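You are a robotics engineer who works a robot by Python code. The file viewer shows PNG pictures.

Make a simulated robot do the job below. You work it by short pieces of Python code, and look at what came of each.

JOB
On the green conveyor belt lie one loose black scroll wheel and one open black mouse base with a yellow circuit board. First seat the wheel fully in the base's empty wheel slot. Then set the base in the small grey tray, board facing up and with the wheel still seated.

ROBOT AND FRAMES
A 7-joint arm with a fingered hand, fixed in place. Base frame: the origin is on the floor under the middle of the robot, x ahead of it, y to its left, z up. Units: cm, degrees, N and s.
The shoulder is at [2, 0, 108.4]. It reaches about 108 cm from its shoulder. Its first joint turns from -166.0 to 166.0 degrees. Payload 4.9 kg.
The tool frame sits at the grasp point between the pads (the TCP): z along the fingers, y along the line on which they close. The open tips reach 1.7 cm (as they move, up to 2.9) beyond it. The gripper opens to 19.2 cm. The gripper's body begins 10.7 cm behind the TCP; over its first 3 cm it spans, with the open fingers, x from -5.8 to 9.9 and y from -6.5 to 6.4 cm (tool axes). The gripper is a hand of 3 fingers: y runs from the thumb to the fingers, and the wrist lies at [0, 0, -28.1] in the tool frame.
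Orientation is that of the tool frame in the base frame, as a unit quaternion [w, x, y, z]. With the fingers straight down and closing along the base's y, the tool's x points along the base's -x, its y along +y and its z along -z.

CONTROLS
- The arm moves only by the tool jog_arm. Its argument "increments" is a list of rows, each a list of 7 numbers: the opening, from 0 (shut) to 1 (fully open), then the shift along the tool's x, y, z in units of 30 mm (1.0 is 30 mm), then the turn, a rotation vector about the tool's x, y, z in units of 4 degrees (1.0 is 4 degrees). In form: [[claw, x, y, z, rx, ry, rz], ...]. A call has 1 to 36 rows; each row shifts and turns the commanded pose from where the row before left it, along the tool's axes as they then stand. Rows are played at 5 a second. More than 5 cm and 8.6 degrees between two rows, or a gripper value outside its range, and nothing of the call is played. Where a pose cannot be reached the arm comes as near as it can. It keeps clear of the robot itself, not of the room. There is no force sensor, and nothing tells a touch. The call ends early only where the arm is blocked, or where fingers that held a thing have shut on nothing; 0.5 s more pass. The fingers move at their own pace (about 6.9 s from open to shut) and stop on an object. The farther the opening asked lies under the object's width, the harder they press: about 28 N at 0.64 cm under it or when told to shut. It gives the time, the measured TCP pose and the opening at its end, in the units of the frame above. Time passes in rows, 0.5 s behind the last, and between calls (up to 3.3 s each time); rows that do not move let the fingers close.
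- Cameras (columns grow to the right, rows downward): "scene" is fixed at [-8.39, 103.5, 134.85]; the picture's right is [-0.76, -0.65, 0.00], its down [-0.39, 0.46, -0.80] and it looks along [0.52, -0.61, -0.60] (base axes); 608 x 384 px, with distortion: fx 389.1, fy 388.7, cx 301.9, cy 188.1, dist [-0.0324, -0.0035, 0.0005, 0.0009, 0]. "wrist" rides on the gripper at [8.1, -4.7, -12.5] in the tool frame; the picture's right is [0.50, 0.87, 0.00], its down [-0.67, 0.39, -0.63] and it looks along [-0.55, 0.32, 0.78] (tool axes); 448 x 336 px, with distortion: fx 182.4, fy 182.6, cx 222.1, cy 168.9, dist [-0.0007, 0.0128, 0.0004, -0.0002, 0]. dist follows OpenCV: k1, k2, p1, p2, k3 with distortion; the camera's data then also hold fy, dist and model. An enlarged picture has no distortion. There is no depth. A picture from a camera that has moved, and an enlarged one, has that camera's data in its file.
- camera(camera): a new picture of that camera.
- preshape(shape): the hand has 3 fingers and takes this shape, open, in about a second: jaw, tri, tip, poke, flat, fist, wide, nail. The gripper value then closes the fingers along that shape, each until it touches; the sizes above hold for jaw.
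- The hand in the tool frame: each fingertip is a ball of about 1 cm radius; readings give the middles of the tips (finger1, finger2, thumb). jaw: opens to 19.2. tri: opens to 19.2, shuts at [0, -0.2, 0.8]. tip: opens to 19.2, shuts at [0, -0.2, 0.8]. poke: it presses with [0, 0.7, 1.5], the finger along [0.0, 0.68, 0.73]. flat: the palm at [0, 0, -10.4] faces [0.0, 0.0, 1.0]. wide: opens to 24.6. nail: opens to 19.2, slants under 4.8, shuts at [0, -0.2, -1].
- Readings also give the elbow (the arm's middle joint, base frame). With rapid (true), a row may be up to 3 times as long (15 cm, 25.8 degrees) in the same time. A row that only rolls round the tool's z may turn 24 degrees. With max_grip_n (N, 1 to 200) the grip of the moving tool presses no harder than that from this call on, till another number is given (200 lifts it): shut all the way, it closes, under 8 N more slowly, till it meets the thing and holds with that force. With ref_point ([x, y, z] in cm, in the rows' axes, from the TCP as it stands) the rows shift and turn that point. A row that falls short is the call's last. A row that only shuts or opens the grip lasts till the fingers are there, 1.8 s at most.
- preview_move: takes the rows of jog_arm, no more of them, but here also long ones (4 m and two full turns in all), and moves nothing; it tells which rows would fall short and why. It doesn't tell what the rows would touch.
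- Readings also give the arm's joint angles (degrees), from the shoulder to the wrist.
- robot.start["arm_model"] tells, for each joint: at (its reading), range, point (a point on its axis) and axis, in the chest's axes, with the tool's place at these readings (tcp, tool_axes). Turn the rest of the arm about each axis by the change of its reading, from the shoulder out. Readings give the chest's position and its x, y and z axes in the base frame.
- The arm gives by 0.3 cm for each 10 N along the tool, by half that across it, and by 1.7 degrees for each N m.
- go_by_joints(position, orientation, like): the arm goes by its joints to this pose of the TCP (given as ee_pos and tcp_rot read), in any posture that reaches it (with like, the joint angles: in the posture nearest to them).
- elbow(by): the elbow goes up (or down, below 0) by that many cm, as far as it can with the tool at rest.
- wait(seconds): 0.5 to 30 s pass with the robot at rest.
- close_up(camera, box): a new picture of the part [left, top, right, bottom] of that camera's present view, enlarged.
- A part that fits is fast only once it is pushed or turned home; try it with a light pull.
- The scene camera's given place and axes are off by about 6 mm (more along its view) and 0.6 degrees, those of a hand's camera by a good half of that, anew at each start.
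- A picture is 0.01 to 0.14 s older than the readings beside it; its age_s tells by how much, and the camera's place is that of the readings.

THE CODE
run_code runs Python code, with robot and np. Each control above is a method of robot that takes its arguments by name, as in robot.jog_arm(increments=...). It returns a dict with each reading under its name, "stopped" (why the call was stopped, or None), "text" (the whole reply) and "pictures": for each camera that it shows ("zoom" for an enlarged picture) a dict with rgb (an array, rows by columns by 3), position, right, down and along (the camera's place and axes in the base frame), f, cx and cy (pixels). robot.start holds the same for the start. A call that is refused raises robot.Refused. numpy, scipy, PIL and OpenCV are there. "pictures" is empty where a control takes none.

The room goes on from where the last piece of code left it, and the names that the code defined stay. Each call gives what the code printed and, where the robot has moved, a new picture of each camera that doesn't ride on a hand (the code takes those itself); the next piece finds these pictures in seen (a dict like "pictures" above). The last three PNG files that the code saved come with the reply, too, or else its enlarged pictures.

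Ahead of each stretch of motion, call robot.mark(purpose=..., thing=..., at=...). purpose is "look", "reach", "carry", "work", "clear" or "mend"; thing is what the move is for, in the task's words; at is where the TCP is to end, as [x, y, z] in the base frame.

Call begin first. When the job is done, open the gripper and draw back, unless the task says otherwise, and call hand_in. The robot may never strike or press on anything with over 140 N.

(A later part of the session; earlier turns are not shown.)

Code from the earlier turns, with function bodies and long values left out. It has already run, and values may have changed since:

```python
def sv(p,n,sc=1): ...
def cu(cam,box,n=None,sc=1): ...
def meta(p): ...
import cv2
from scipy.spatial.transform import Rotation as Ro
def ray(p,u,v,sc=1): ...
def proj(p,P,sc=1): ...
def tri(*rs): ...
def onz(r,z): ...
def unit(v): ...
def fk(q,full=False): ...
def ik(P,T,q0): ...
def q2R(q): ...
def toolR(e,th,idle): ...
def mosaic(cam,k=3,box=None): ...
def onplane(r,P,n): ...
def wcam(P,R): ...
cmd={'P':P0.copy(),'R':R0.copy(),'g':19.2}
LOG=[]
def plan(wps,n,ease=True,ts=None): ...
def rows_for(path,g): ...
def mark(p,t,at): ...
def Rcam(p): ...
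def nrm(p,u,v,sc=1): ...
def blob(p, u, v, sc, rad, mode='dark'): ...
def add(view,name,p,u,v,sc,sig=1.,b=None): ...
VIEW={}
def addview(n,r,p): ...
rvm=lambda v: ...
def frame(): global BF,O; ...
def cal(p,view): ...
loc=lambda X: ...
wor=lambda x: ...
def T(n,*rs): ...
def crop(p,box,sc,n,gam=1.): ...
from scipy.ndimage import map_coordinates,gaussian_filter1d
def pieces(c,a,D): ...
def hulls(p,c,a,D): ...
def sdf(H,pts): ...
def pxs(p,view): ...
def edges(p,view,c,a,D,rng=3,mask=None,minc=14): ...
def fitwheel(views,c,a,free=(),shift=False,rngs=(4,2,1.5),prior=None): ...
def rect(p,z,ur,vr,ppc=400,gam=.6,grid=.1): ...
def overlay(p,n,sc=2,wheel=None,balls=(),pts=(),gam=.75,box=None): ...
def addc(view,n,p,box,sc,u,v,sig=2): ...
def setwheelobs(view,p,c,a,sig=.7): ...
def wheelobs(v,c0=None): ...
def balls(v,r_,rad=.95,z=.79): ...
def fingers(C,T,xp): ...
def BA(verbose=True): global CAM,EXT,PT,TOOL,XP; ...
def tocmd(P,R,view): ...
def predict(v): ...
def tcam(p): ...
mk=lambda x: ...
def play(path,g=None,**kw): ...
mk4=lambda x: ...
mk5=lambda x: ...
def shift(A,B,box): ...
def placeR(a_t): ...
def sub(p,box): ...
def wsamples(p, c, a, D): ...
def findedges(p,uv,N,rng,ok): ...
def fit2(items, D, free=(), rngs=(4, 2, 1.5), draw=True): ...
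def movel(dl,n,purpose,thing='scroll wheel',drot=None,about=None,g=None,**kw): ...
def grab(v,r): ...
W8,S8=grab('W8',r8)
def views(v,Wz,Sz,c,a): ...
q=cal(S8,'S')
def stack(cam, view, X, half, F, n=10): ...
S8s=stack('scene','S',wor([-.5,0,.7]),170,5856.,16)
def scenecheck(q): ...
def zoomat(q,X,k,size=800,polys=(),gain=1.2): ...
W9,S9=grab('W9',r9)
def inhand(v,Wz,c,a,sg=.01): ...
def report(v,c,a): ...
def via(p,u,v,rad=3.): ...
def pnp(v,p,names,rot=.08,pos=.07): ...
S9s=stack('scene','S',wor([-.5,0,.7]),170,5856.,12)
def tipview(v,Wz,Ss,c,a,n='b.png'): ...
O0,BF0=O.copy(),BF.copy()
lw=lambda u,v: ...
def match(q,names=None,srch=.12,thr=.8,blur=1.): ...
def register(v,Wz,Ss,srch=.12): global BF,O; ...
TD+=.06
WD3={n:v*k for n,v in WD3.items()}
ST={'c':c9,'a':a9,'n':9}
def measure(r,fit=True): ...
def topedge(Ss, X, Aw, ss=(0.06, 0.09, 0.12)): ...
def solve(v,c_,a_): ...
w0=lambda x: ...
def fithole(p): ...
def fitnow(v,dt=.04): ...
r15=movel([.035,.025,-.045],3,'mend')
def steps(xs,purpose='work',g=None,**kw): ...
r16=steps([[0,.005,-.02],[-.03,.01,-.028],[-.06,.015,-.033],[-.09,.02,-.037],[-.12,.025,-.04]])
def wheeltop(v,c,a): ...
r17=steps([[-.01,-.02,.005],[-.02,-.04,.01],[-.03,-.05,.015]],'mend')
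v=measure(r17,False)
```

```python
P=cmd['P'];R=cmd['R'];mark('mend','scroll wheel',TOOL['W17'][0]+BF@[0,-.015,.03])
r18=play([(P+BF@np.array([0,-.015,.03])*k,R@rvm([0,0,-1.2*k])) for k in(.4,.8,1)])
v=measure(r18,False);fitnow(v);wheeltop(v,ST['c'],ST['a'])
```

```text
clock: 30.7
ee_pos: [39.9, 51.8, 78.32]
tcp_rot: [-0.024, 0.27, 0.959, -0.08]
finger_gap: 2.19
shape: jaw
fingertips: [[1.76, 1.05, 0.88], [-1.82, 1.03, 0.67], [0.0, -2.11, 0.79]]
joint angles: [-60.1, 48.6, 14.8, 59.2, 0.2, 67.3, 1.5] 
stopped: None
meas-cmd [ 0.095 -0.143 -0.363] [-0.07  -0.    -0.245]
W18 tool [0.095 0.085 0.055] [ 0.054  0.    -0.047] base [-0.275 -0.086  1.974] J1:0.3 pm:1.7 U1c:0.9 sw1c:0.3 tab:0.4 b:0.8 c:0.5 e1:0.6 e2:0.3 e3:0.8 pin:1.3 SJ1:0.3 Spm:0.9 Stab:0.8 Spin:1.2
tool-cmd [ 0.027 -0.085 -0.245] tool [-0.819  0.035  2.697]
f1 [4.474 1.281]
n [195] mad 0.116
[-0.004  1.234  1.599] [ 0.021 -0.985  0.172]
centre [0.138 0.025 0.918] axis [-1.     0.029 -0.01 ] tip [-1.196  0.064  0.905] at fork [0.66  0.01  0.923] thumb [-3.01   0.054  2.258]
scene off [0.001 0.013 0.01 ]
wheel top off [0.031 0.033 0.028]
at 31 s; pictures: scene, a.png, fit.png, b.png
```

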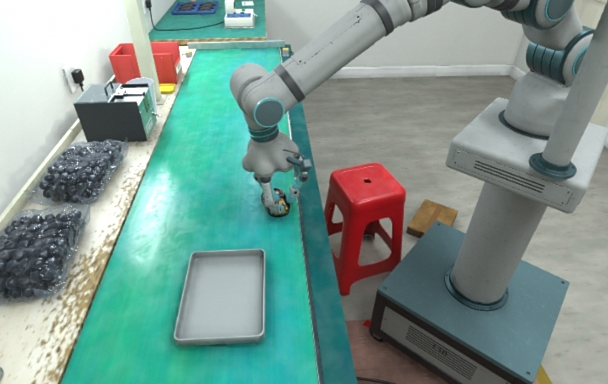

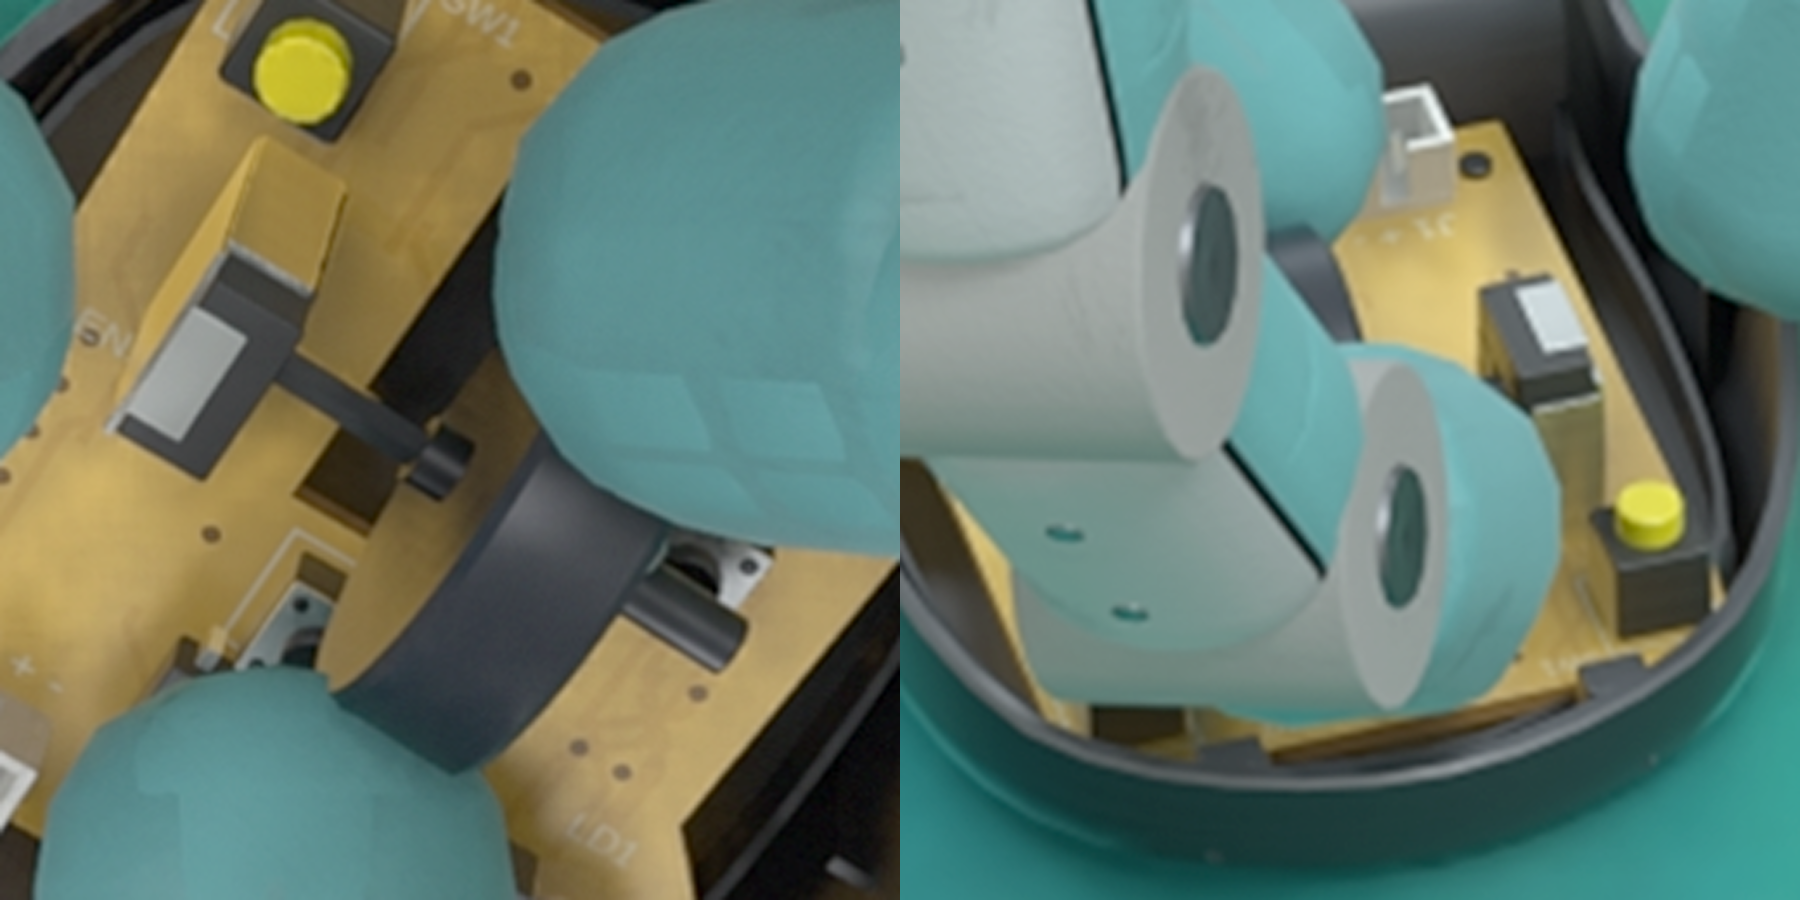

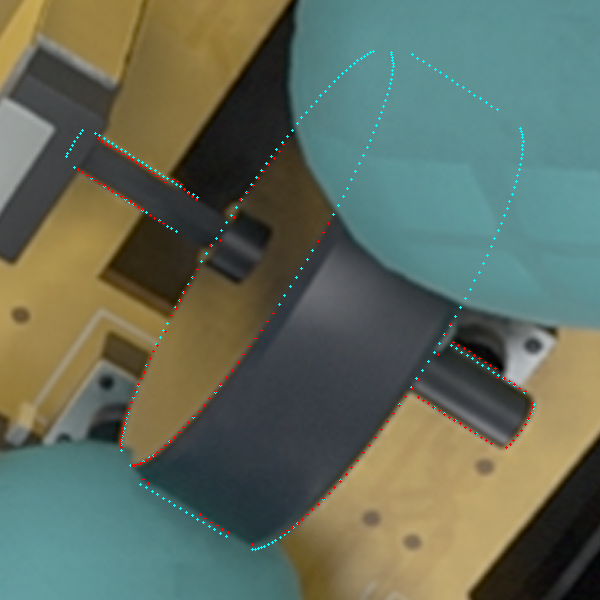

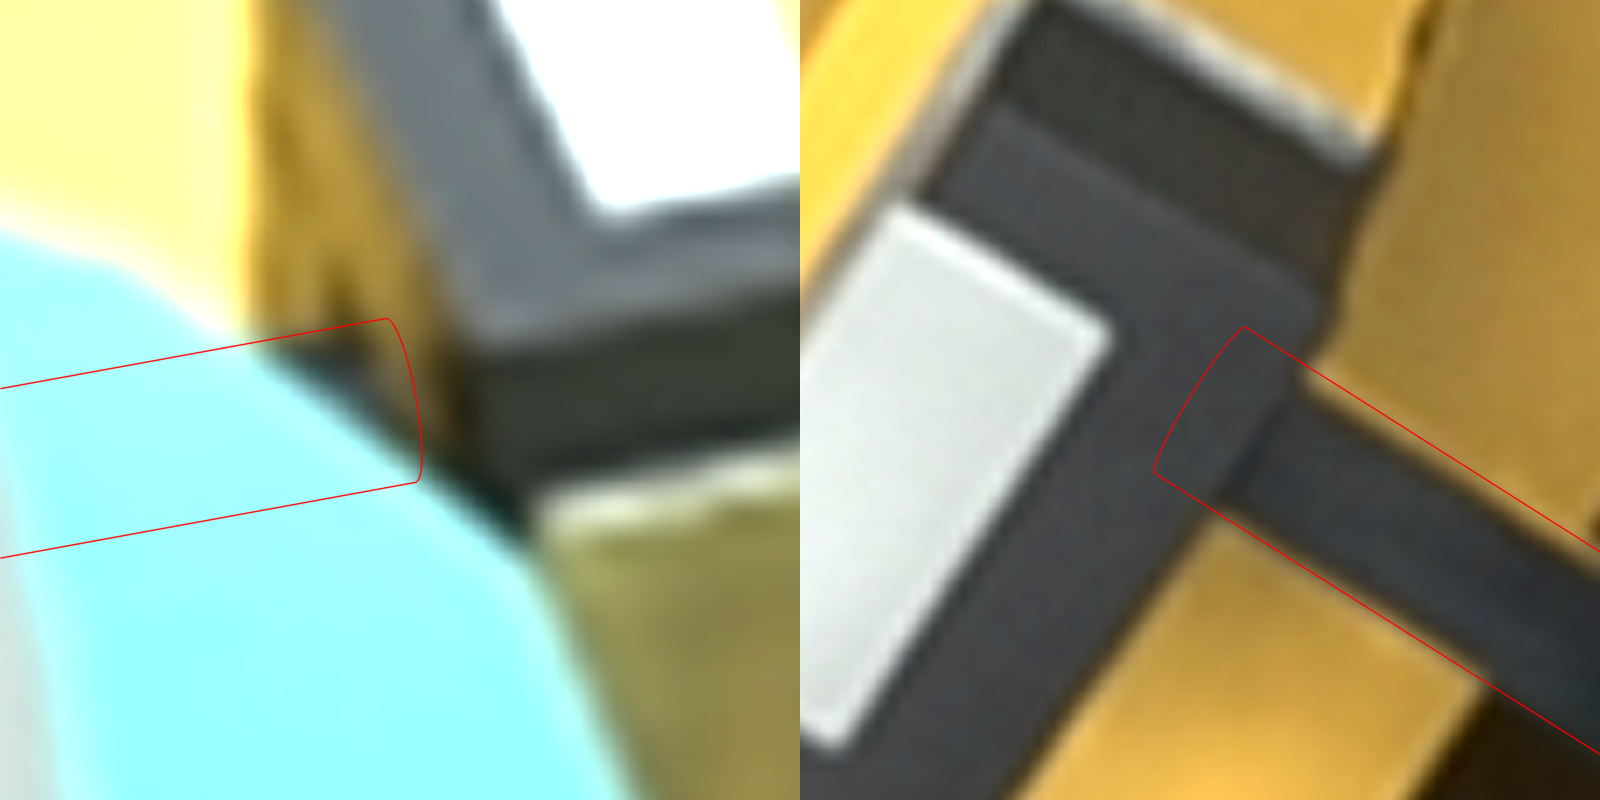

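```python
r19=steps([[.07,0,-.005],[.09,-.02,-.01],[.09,-.045,-.01]],'mend');v=measure(r19,False);fitnow(v);wheeltop(v,ST['c'],ST['a'])
```

```text
clock: 31.8
ee_pos: [39.89, 51.81, 78.33]
tcp_rot: [-0.024, 0.27, 0.959, -0.08]
finger_gap: 2.22
shape: jaw
fingertips: [[1.85, 1.01, 0.78], [-1.78, 1.0, 0.87], [0.0, -2.11, 0.79]]
joint angles: [-60.1, 48.6, 14.8, 59.1, 0.2, 67.3, 1.5] 
stopped: None
meas-cmd [-0.    -0.187 -0.343] [-0.07  -0.    -0.245]
W19 tool [0.092 0.086 0.055] [0.039 0.007 0.027] base [-0.317 -0.083  2.366] J1:0.3 pm:1.6 U1c:0.9 sw1c:0.2 tab:0.6 b:0.7 c:0.4 e1:0.5 e2:0.1 e3:0.8 pin:2.1 SJ1:0.2 Spm:1.3 Stab:1.6 SSW2:1.8 Spin:1.8
tool-cmd [-0.065 -0.026 -0.229] tool [-0.778  0.051  2.703]
f1 [-0.192  0.014]
n [213] mad 0.115
[-0.009  1.195  1.589] [-0.008 -0.985  0.172]
centre [0.142 0.031 0.94 ] axis [-1.     0.006 -0.009] tip [-1.193  0.039  0.928] at fork [0.66  0.027 0.944] thumb [-2.969  0.083  2.264]
scene off [ 0.009  0.001 -0.009]
wheel top off [0.035 0.036 0.03 ]
at 32 s; pictures: scene, a.png, fit.png, b.png
```

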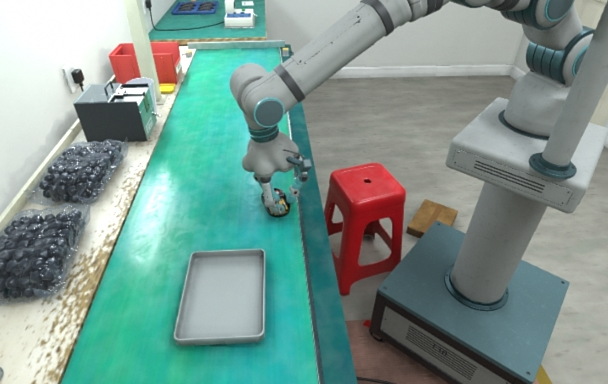

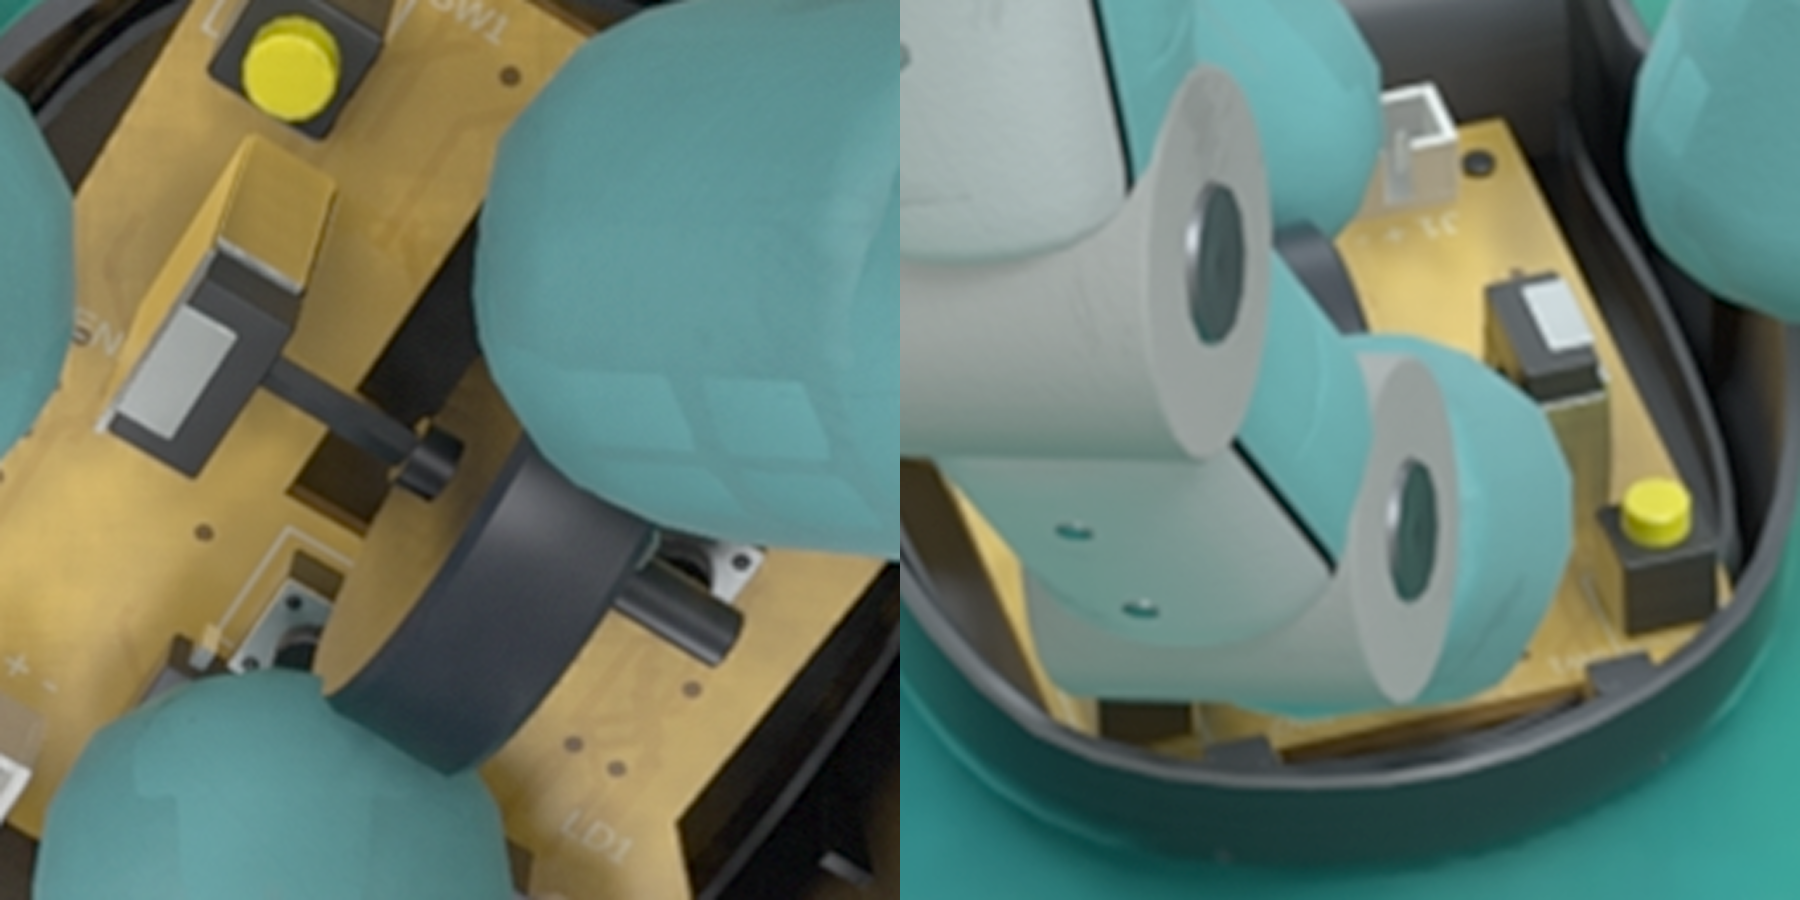

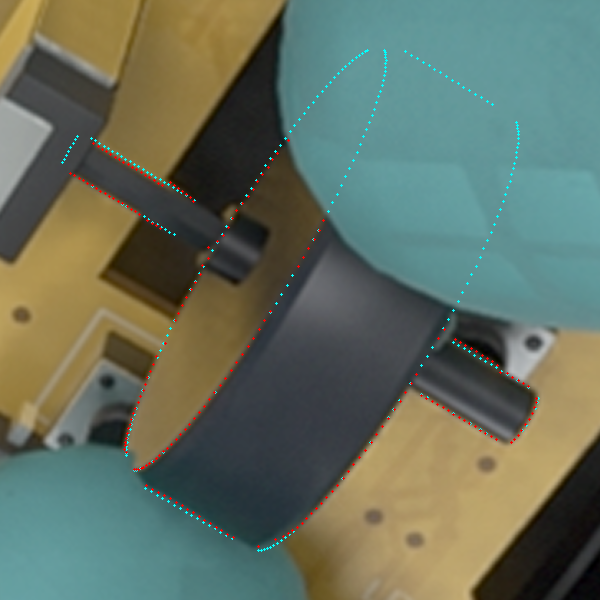

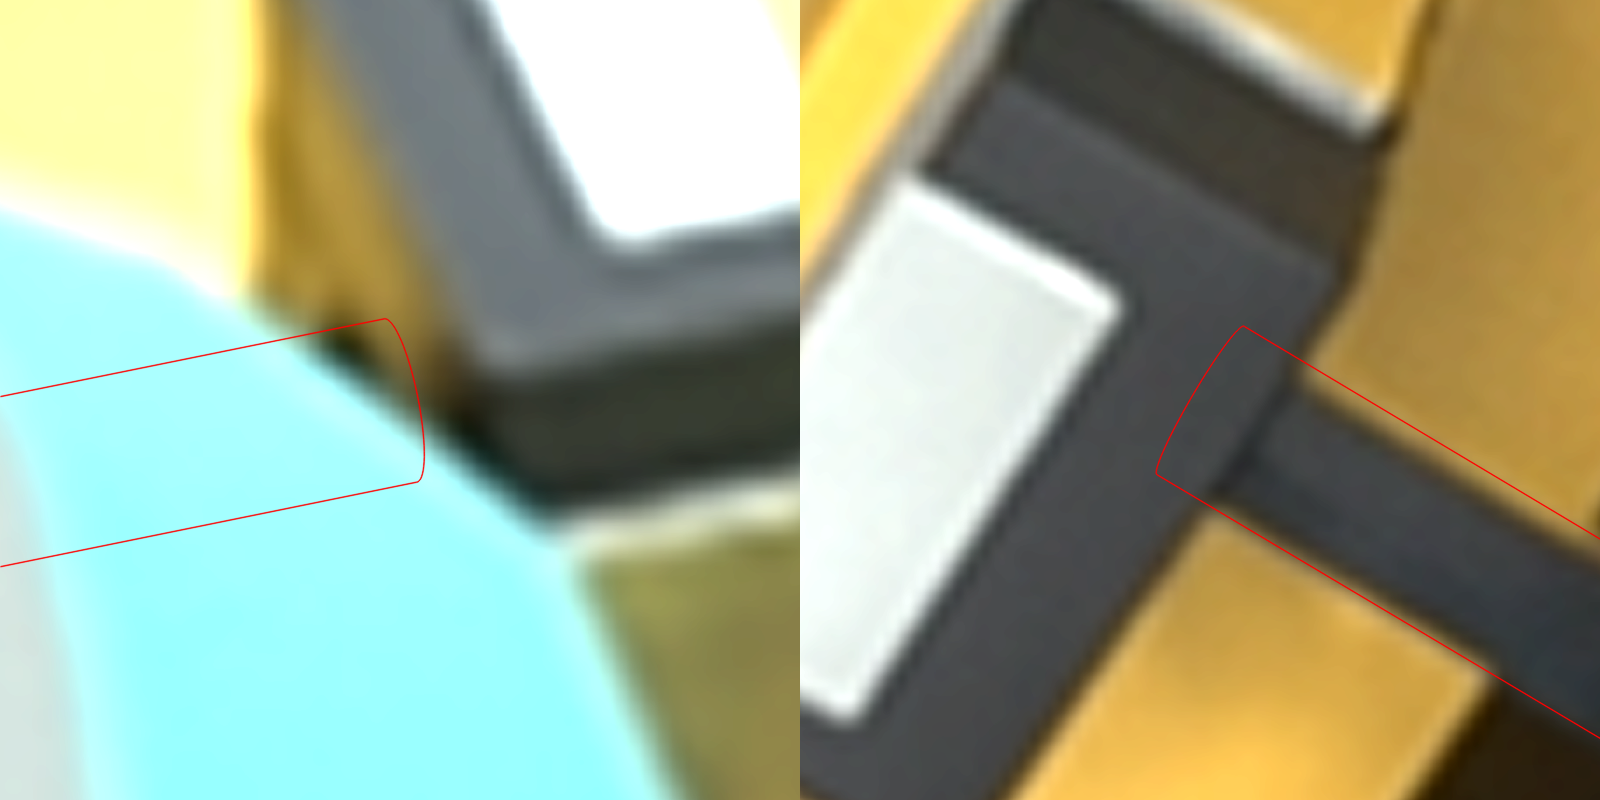

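```python
ST['W8']=(W8,S8s);ST['W9']=(W9,S9s)
def teal(p):
    im=p['rgb'].astype('f4');return cv2.GaussianBlur(np.clip((im[...,2]-im[...,0])/30-.2,0,1)*np.clip((im[...,2]-.8*im[...,1])/8,0,1),(0,0),1)
ref=None;DATA=[]
logs={l[1]['clock']:l[0] for l in LOG};cm=[l[0] for l in LOG][-12:]
for n,cq in zip(range(8,20),cm):
    v='W%d'%n;Wz,Ss=ST[v]
    import io,contextlib
    with contextlib.redirect_stdout(io.StringIO()): register(v,Wz,Ss,.2 if n<14 else .4)
    Pt,Rt=TOOL[v];th=Pt+Rt@[0,-2.09,.79];o=proj(Ss,th)[0];T_=teal(Ss)
    pa=cv2.warpAffine(T_,np.array([[1,0,80-o[0]],[0,1,30-o[1]]]),(60,115),flags=cv2.INTER_CUBIC,borderMode=cv2.BORDER_REPLICATE)
    DATA.append([v,cq,Pt.copy(),Rt.copy(),pa,unit(wor([-.8,-.3,.2])-CAM[v][0]),th,Ss])
ref=DATA[6][4]
for d in DATA:
    M=np.eye(2,3,dtype='f4');cv2.findTransformECC(ref,d[4],M,cv2.MOTION_TRANSLATION)
    J=(proj(d[7],d[6]+.1*d[5])-proj(d[7],d[6]))[0]/.1;t=J@M[:,2]/(J@J)
    Pa=d[2]+t*d[5];d.append(Pa)
    print(d[0],M[:,2],round(t,3),'cmd',BF0.T@(d[1]['P']-O0),'act',BF0.T@(Pa-O0),'err',BF0.T@(Pa-d[1]['P']),'rot',BF0.T@np.degrees(Ro.from_matrix(VIEW[d[0]][1]@d[1]['R'].T).as_rotvec()))
q=np.array(r19['joint angles']);Jq=np.array([np.r_[BF0.T@(fk(q+np.eye(7)[i]*.1)[0]-fk(q)[0])*10,BF0.T@np.degrees(Ro.from_matrix(fk(q+np.eye(7)[i]*.1)[1]@fk(q)[1].T).as_rotvec())*10] for i in range(7)]).T;print(Jq);print(np.linalg.pinv(Jq))
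```

```text
Traceback (most recent call last):
  File "code47", line 10, in <module>
    with contextlib.redirect_stdout(io.StringIO()): register(v,Wz,Ss,.2 if n<14 else .4)
                                                    ~~~~~~~~^^^^^^^^^^^^^^^^^^^^^^^^^^^^
  File "code34", line 34, in register
    r=least_squares(f,x);r=least_squares(f,r.x,loss='soft_l1');r=least_squares(f,r.x,loss='cauchy',f_scale=1.5);x=r.x;st(x)
  File "code34", line 33, in f
    st(x);return np.r_[(proj(cal(Wz,v),wor([PATCH[k][0] for k in mw]))-list(mw.values())).ravel()/.2,(proj(Ss,wor([PATCH[k][0] for k in ms]))-list(ms.values())).ravel()/.3,x[:3]/.07,x[3:6]/.08]
                                       ~~~^^^^^^^^^^^^^^^^^^^^^^^^^^^
  File "code12", line 5, in <lambda>
    wor=lambda x:O+np.asarray(x,float)@BF.T
                   ~~~~~~~~~~~~~~~~~~~^~~~~
ValueError: matmul: Input operand 1 has a mismatch in its core dimension 0, with gufunc signature (n?,k),(k,m?)->(n?,m?) (size 3 is different from 0)
at 32 s; pictures: none, as the robot has not moved
```

```python
DATA=[];O,BF=O0.copy(),BF0.copy();BASE={}
for n,cq in zip(range(8,20),cm):
    v='W%d'%n;Wz,Ss=ST[v];predict(v)
    with contextlib.redirect_stdout(io.StringIO()): register(v,Wz,Ss,.2)
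    BASE[v]=(O.copy(),BF.copy())
    Pt,Rt=TOOL[v];th=Pt+Rt@[0,-2.09,.79];o=proj(Ss,th)[0];T_=teal(Ss)
    pa=cv2.warpAffine(T_,np.array([[1,0,80-o[0]],[0,1,30-o[1]]]),(60,115),flags=cv2.INTER_CUBIC,borderMode=cv2.BORDER_REPLICATE)
    DATA.append([v,cq,Pt.copy(),Rt.copy(),pa,unit(wor([-.8,-.3,.2])-CAM[v][0]),th,Ss])
ref=DATA[6][4]
for d in DATA:
    M=np.eye(2,3,dtype='f4');cv2.findTransformECC(ref,d[4],M,cv2.MOTION_TRANSLATION)
    J=(proj(d[7],d[6]+.1*d[5])-proj(d[7],d[6]))[0]/.1;t=J@M[:,2]/(J@J)
    Pa=d[2]+t*d[5];d.append(Pa)
    print(d[0],M[:,2],round(t,3),'cmd',BF0.T@(d[1]['P']-O0),'act',BF0.T@(Pa-O0),'err',BF0.T@(Pa-d[1]['P']),'rot',BF0.T@np.degrees(Ro.from_matrix(VIEW[d[0]][1]@d[1]['R'].T).as_rotvec()))
q=np.array(r19['joint angles']);Jq=np.array([np.r_[BF0.T@(fk(q+np.eye(7)[i]*.1)[0]-fk(q)[0])*10,BF0.T@np.degrees(Ro.from_matrix(fk(q+np.eye(7)[i]*.1)[1]@fk(q)[1].T).as_rotvec())*10] for i in range(7)]).T;print(Jq);print(np.linalg.pinv(Jq))
```

```text
W8 [-1.702 -0.012] 0.022 cmd [-0.88   0.198  4.072] act [-0.851  0.052  3.883] err [ 0.029 -0.146 -0.189] rot [-0.001  0.043  0.106]
W9 [-1.305 -0.531] 0.004 cmd [-0.755  0.113  3.397] act [-0.749  0.018  3.157] err [ 0.006 -0.095 -0.241] rot [ 0.057 -0.008  0.073]
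W10 [-0.074 -0.055] -0.0 cmd [-0.705  0.093  3.397] act [-0.739  0.041  3.128] err [-0.034 -0.052 -0.269] rot [ 0.059 -0.007  0.073]
W11 [-0.875  0.614] 0.03 cmd [-0.68   0.048  2.927] act [-0.77  -0.002  2.666] err [-0.09  -0.05  -0.261] rot [-0.05  -0.02   0.158]
W12 [ 0.113 -0.043] -0.003 cmd [-0.86   0.025  2.877] act [-0.857 -0.03   2.607] err [ 0.004 -0.055 -0.27 ] rot [-0.06   0.007  0.077]
W13 [0.304 0.702] 0.014 cmd [-0.86   0.025  2.997] act [-0.869 -0.039  2.689] err [-0.009 -0.064 -0.308] rot [-0.026  0.016  0.062]
W14 [-0.  0.] 0.0 cmd [-1.01   0.024  2.982] act [-1.008 -0.081  2.697] err [ 0.003 -0.105 -0.285] rot [-0.047 -0.048  0.033]
W15 [0.194 0.32 ] 0.006 cmd [-0.976  0.05   2.937] act [-0.994 -0.06   2.659] err [-0.018 -0.109 -0.278] rot [-0.056 -0.05   0.031]
W16 [-0.064  0.186] 0.006 cmd [-1.097  0.071  2.897] act [-1.07   0.015  2.654] err [ 0.027 -0.056 -0.243] rot [-0.025 -0.022  0.116]
W17 [ 0.119 -0.298] -0.01 cmd [-1.125  0.02   2.912] act [-1.09  -0.047  2.625] err [ 0.035 -0.067 -0.287] rot [-0.059 -0.065  0.063]
W18 [0.615 0.011] -0.009 cmd [-1.125  0.005  2.942] act [-1.096 -0.074  2.705] err [ 0.029 -0.079 -0.237] rot [-0.157 -0.103 -0.268]
W19 [0.169 0.446] 0.009 cmd [-1.033 -0.037  2.932] act [-1.096 -0.069  2.695] err [-0.063 -0.032 -0.238] rot [-0.161 -0.104 -0.303]
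[[-0.056 -0.532 -0.741 -0.82  -0.088 -0.483  0.   ]
 [-1.128 -0.029 -0.041 -0.045  0.449 -0.026  0.   ]
 [ 0.    -1.123 -0.886 -0.573 -0.099  0.084 -0.   ]
 [ 0.    -0.055 -0.055 -0.055  0.842 -0.053 -0.17 ]
 [-0.     0.998  0.998  0.998  0.046  0.999 -0.006]
 [-1.    -0.    -0.    -0.    -0.537  0.003 -0.985]]
[[ 0.046 -0.827  0.     0.4    0.022 -0.069]
 [ 2.187 -0.087 -0.806  0.1    1.159 -0.025]
 [-1.016  0.031 -0.226 -0.105 -0.551  0.022]
 [-2.517  0.091  0.292 -0.186 -1.197  0.039]
 [-0.01   0.153 -0.001  0.993  0.052 -0.172]
 [ 1.346 -0.037  0.74   0.138  1.587 -0.034]
 [-0.037  0.756  0.003 -0.947 -0.046 -0.851]]
at 32 s; pictures: none, as the robot has not moved
```

```python
r20=steps([[-.08,0,-.015],[-.11,0,-.025],[-.14,-.005,-.033],[-.17,-.01,-.04]]);v=measure(r20,False);fitnow(v);wheeltop(v,ST['c'],ST['a'])
```

```text
clock: 32.8
ee_pos: [39.9, 51.69, 78.39]
tcp_rot: [-0.024, 0.27, 0.959, -0.08]
finger_gap: 2.23
shape: jaw
fingertips: [[1.85, 1.01, 0.78], [-1.74, 1.07, 0.82], [0.0, -2.11, 0.79]]
joint angles: [-60.0, 48.3, 14.9, 59.5, 0.2, 67.1, 1.5] 
stopped: None
meas-cmd [ 0.088 -0.156 -0.243] [-0.07  -0.    -0.245]
W20 tool [0.009 0.036 0.001] [ 0.076 -0.01  -0.016] base [-0.417 -0.149  3.152] SW1:0.8 J1:0.4 pm:0.7 LD1:1.6 U1c:0.8 sw1c:0.4 tab:1.0 b:0.5 c:0.1 e1:0.6 e2:0.5 e3:4.3 pin:1.3 SJ1:0.3 Spm:0.9 Stab:1.9 SSW2:2.7 Sc:0.9 Sd:1.9 Spin:1.7
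tool-cmd [-0.026 -0.134 -0.173] tool [-0.805  0.005  2.719]
f1 [1.167 1.307]
n [209] mad 0.104
[-0.003  1.225  1.578] [-0.019 -0.985  0.17 ]
centre [ 0.145 -0.023  0.962] axis [-1.     0.008 -0.006] tip [-1.19  -0.013  0.953] at fork [ 0.66  -0.027  0.965] thumb [-2.996  0.064  2.281]
scene off [ 0.012  0.001 -0.01 ]
wheel top off [0.014 0.044 0.031]
at 33 s; pictures: scene, a.png, fit.png, b.png
```

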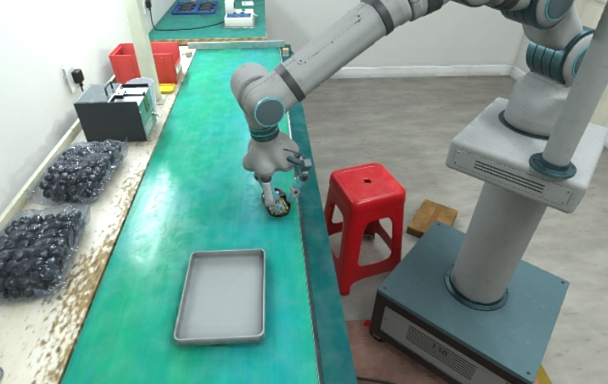

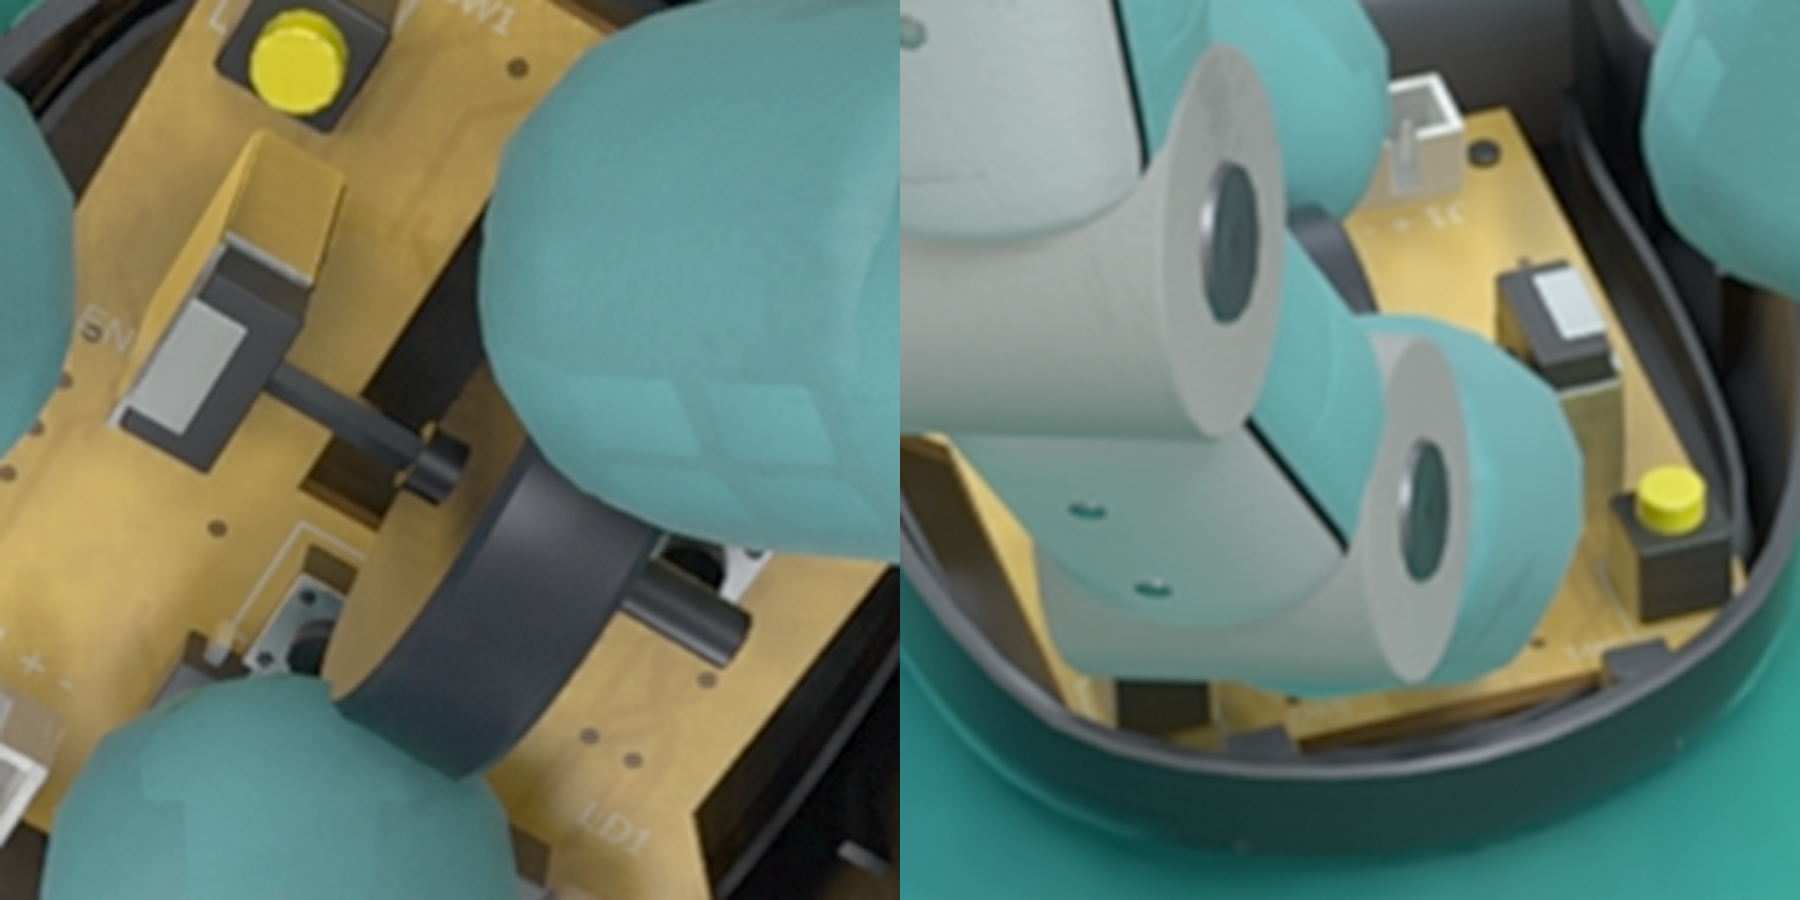

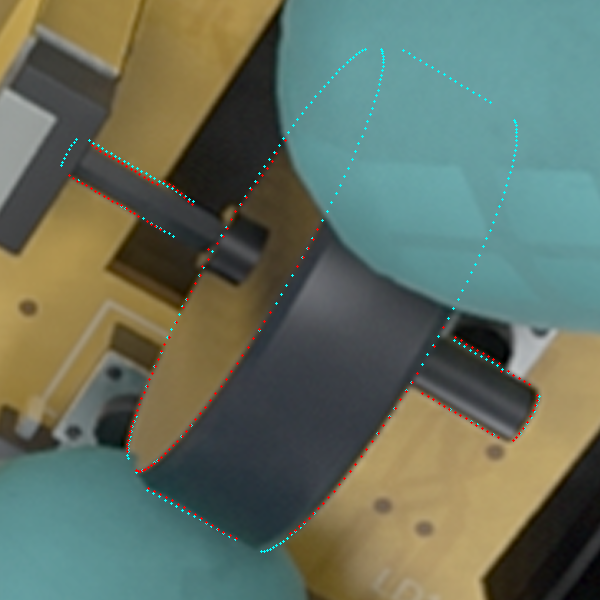

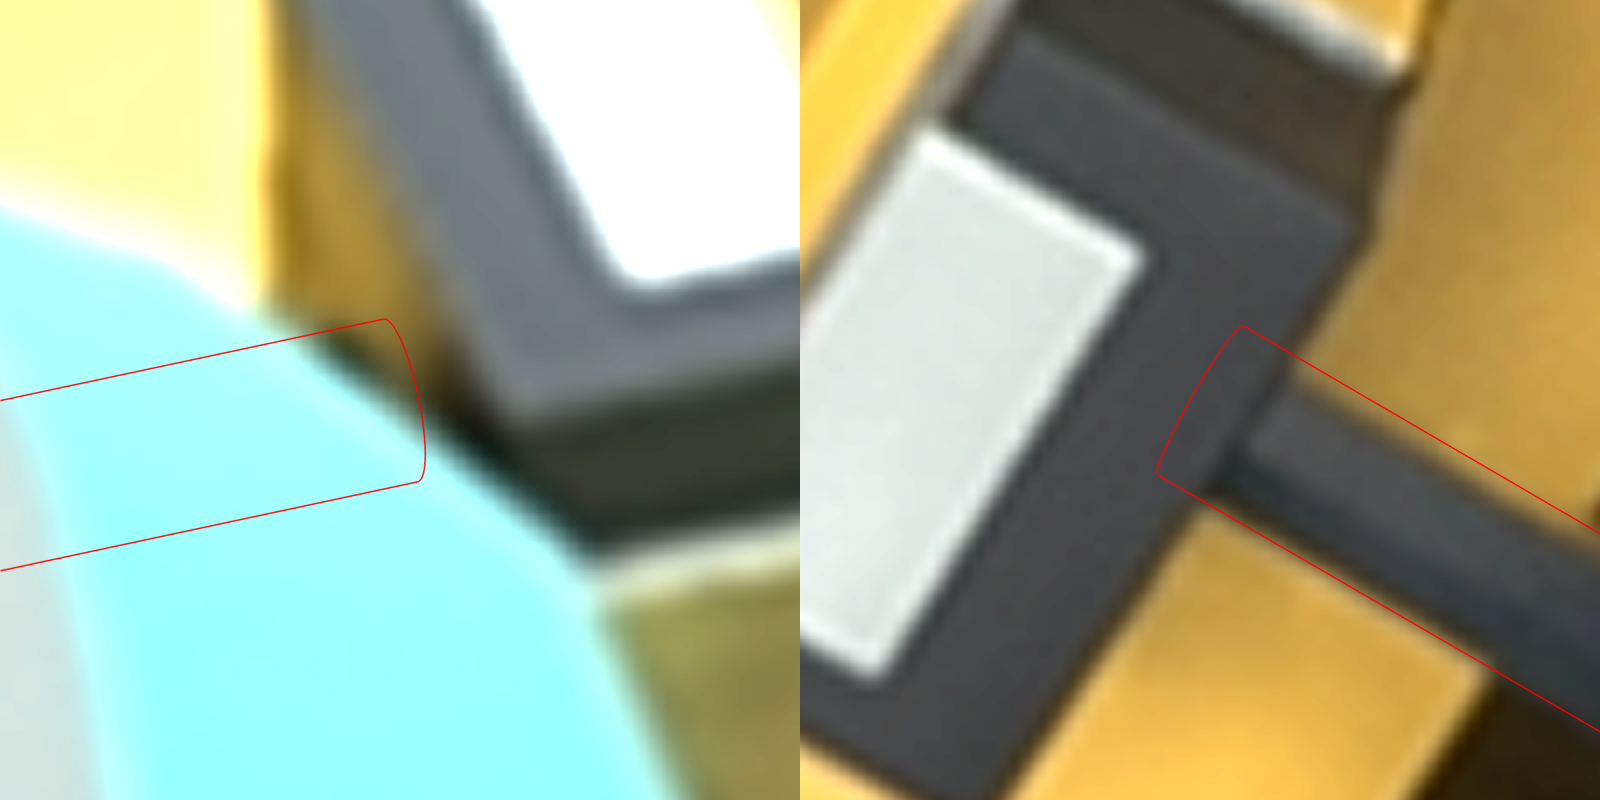

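```python
def arc(xs,piv,purpose='work',g=None):
    # rows of (du,dv,dz,tilt,yaw) about base-local point piv
    P=cmd['P'];R=cmd['R'];Pa=TOOL['W%d'%ST['n']][0];arm=Pa-wor(piv);path=[]
    for x in xs:
        Q=rvm(BF@np.array([0,x[3],x[4]]));path.append((P+BF@np.array(x[:3],float)+Q@arm-arm,Q@R))
    mark(purpose,'scroll wheel',Pa+path[-1][0]-P);return play(path,g)
def look(r):
    v=measure(r,False);fitnow(v);wheeltop(v,ST['c'],ST['a']);BASE[v]=(O.copy(),BF.copy())
    import os;os.remove('fit.png')
r21=arc([np.array([-.04,0,0,-1.7,0])*k for k in(.25,.5,.75,1)],[.66,0,.96]);look(r21)
```

```text
clock: 34.0
ee_pos: [39.95, 51.66, 78.36]
tcp_rot: [-0.021, 0.268, 0.961, -0.066]
finger_gap: 2.17
shape: jaw
fingertips: [[1.85, 1.01, 0.78], [-1.74, 1.07, 0.82], [0.0, -2.11, 0.79]]
joint angles: [-60.0, 46.4, 15.9, 61.4, 0.2, 64.5, 1.1] 
stopped: None
meas-cmd [ 0.183 -0.107 -0.229] [-0.072  0.099  0.026]
W21 tool [-0.019  0.166 -0.026] [0.146 0.043 0.044] base [-0.452 -0.155  3.35 ] J1:0.2 pm:1.2 U1c:1.1 sw1c:0.1 tab:0.8 b:0.6 c:0.4 e1:0.9 e2:0.1 e3:1.1 pin:1.2 SJ1:0.8 Spm:2.2 Stab:2.8 SSW2:1.6 Sc:1.1 Spin:0.1
tool-cmd [ 0.027 -0.092 -0.186] tool [-0.808  0.054  2.662]
f1 [3.218 1.367]
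n [194] mad 0.113
[0.006 1.23  1.607] [-0.001 -0.987  0.161]
centre [0.195 0.038 0.905] axis [-0.999  0.025 -0.027] tip [-1.139  0.071  0.868] at fork [0.66  0.026 0.917] thumb [-2.984  0.11   2.16 ]
scene off [-0.031 -0.05  -0.065]
wheel top off [-0.038 -0.079  0.106]
at 34 s; pictures: scene, a.png, b.png
```

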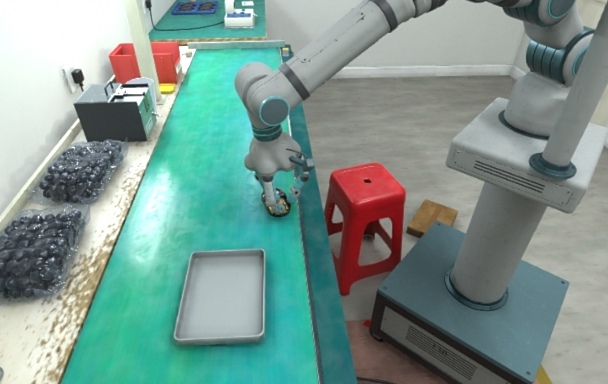

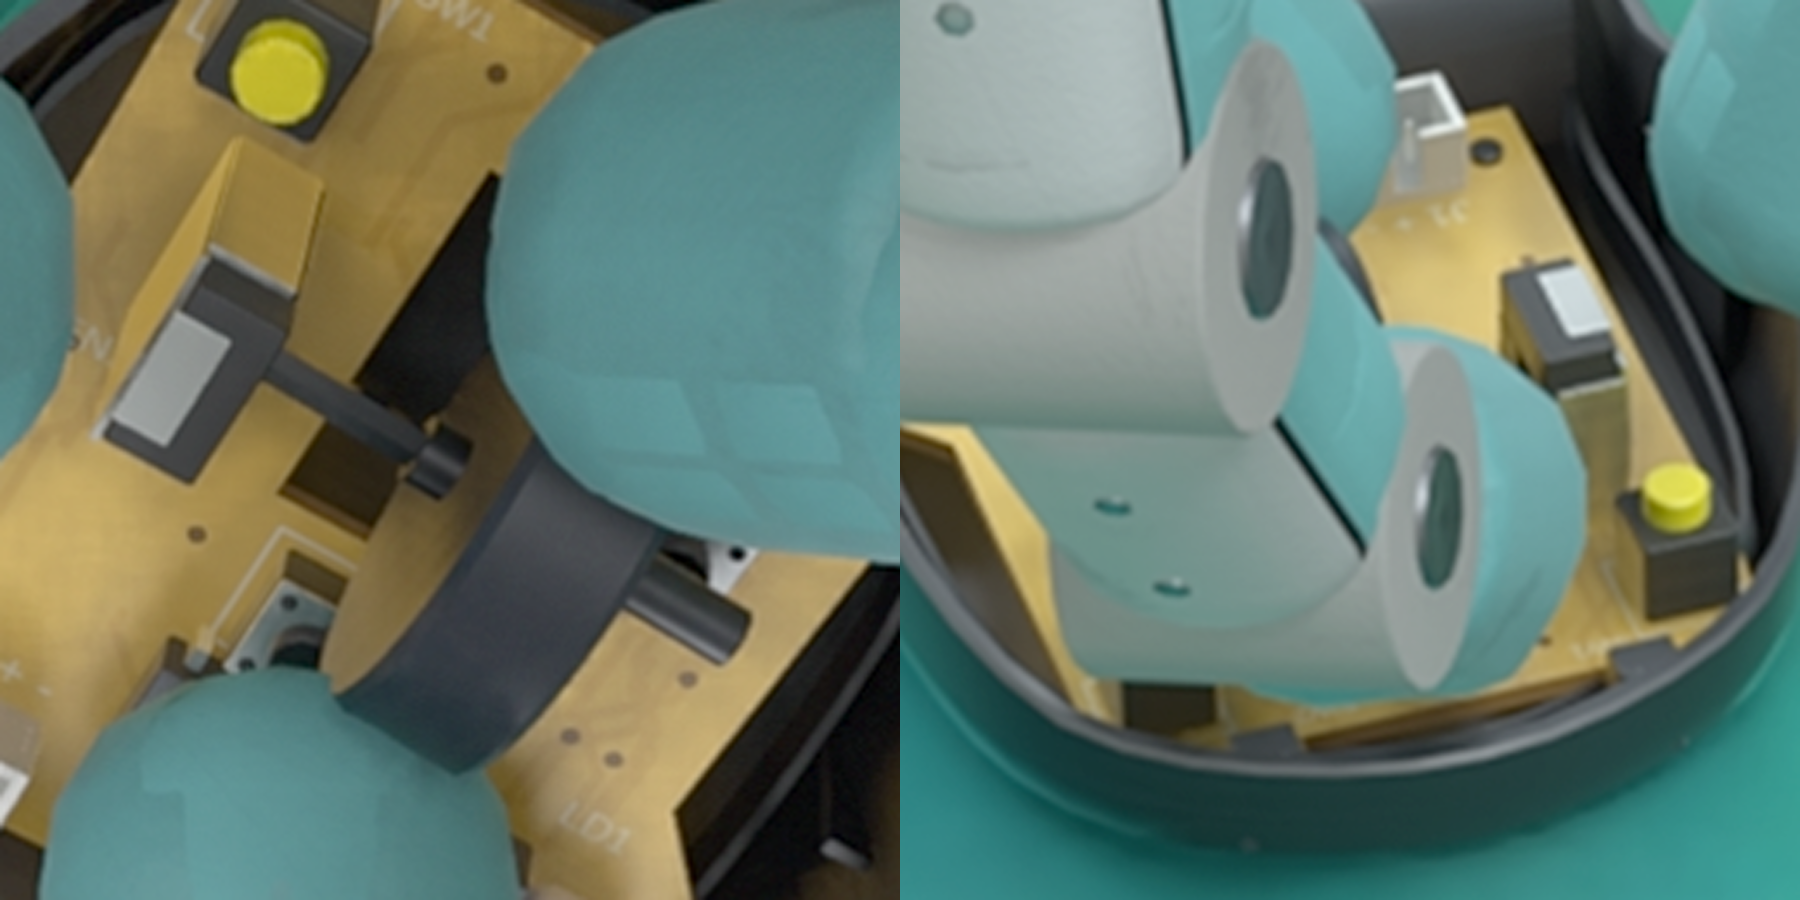

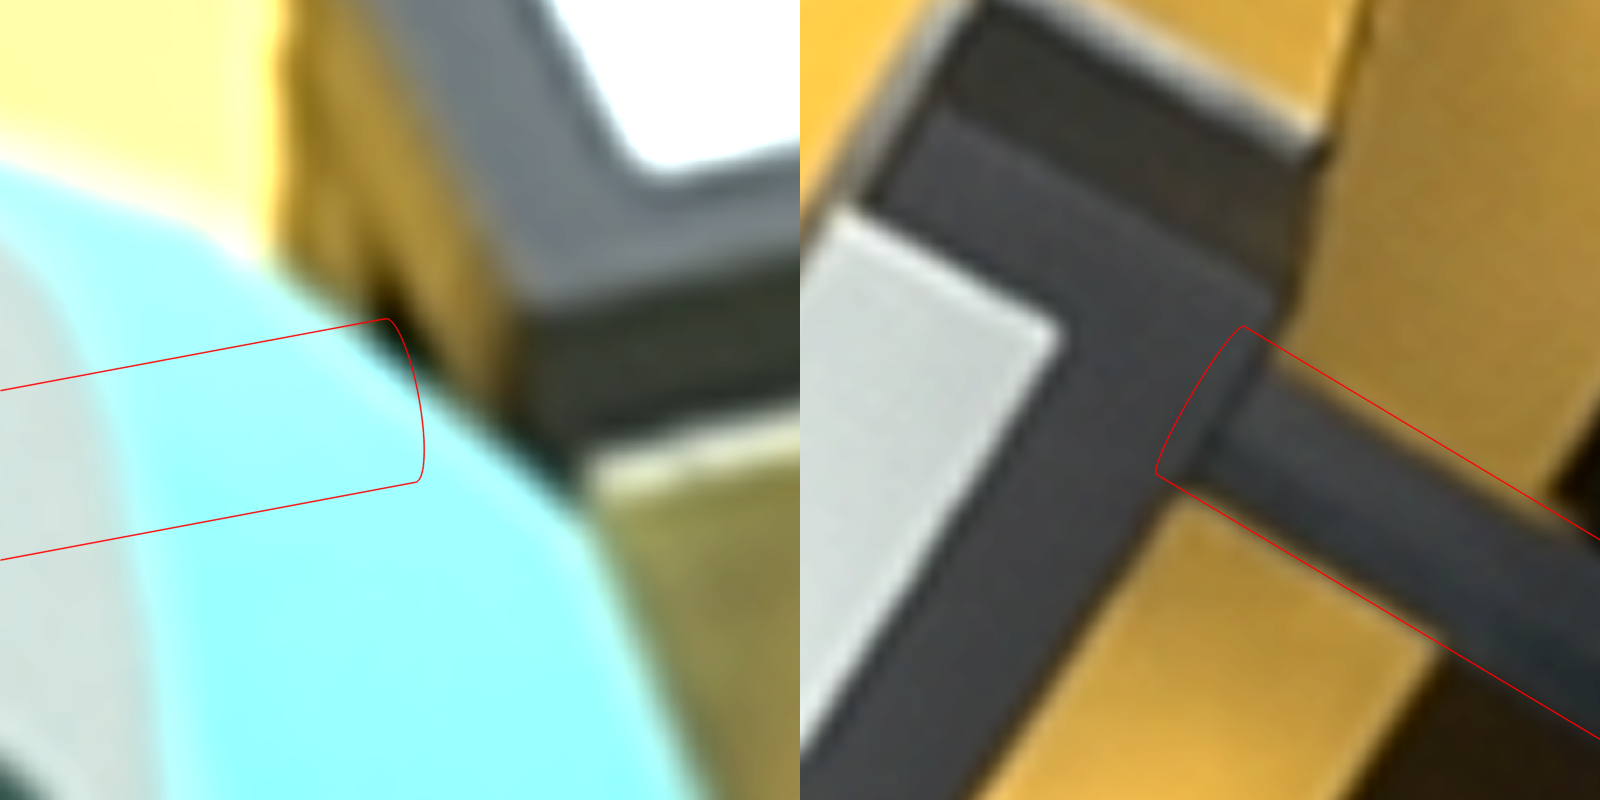

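```python
r22=steps([[0,-.03,0],[-.01,-.055,0]]);look(r22)
```

```text
clock: 34.5
ee_pos: [39.97, 51.59, 78.31]
tcp_rot: [-0.022, 0.267, 0.961, -0.066]
finger_gap: 2.17
shape: jaw
fingertips: [[1.85, 1.01, 0.78], [-1.74, 1.07, 0.82], [0.0, -2.11, 0.79]]
joint angles: [-60.0, 46.5, 15.9, 61.4, 0.2, 64.5, 1.0] 
stopped: None
meas-cmd [ 0.161 -0.141 -0.279] [-0.039  0.217  0.129]
W22 tool [-0.008  0.166 -0.022] [0.144 0.07  0.043] base [-0.447 -0.151  3.331] J1:0.2 pm:0.3 U1c:1.4 sw1c:0.2 tab:0.9 b:0.5 c:0.3 e1:0.7 e2:0.2 e3:1.1 pin:0.7 SJ1:0.6 Spm:2.3 Stab:2.5 SSW2:0.9 Sc:0.7 Spin:0.6
tool-cmd [ 0.008 -0.098 -0.233] tool [-0.841 -0.011  2.615]
f1 [3.484 1.174]
n [203] mad 0.117
[0.014 1.233 1.6  ] [-0.002 -0.986  0.168]
centre [ 0.163 -0.018  0.862] axis [-0.999  0.023 -0.032] tip [-1.171  0.013  0.819] at fork [ 0.66  -0.029  0.878] thumb [-3.018  0.045  2.115]
scene off [-0.045  0.08   0.059]
wheel top off [ 0.087 -0.071  0.08 ]
at 35 s; pictures: scene, a.png, b.png
```

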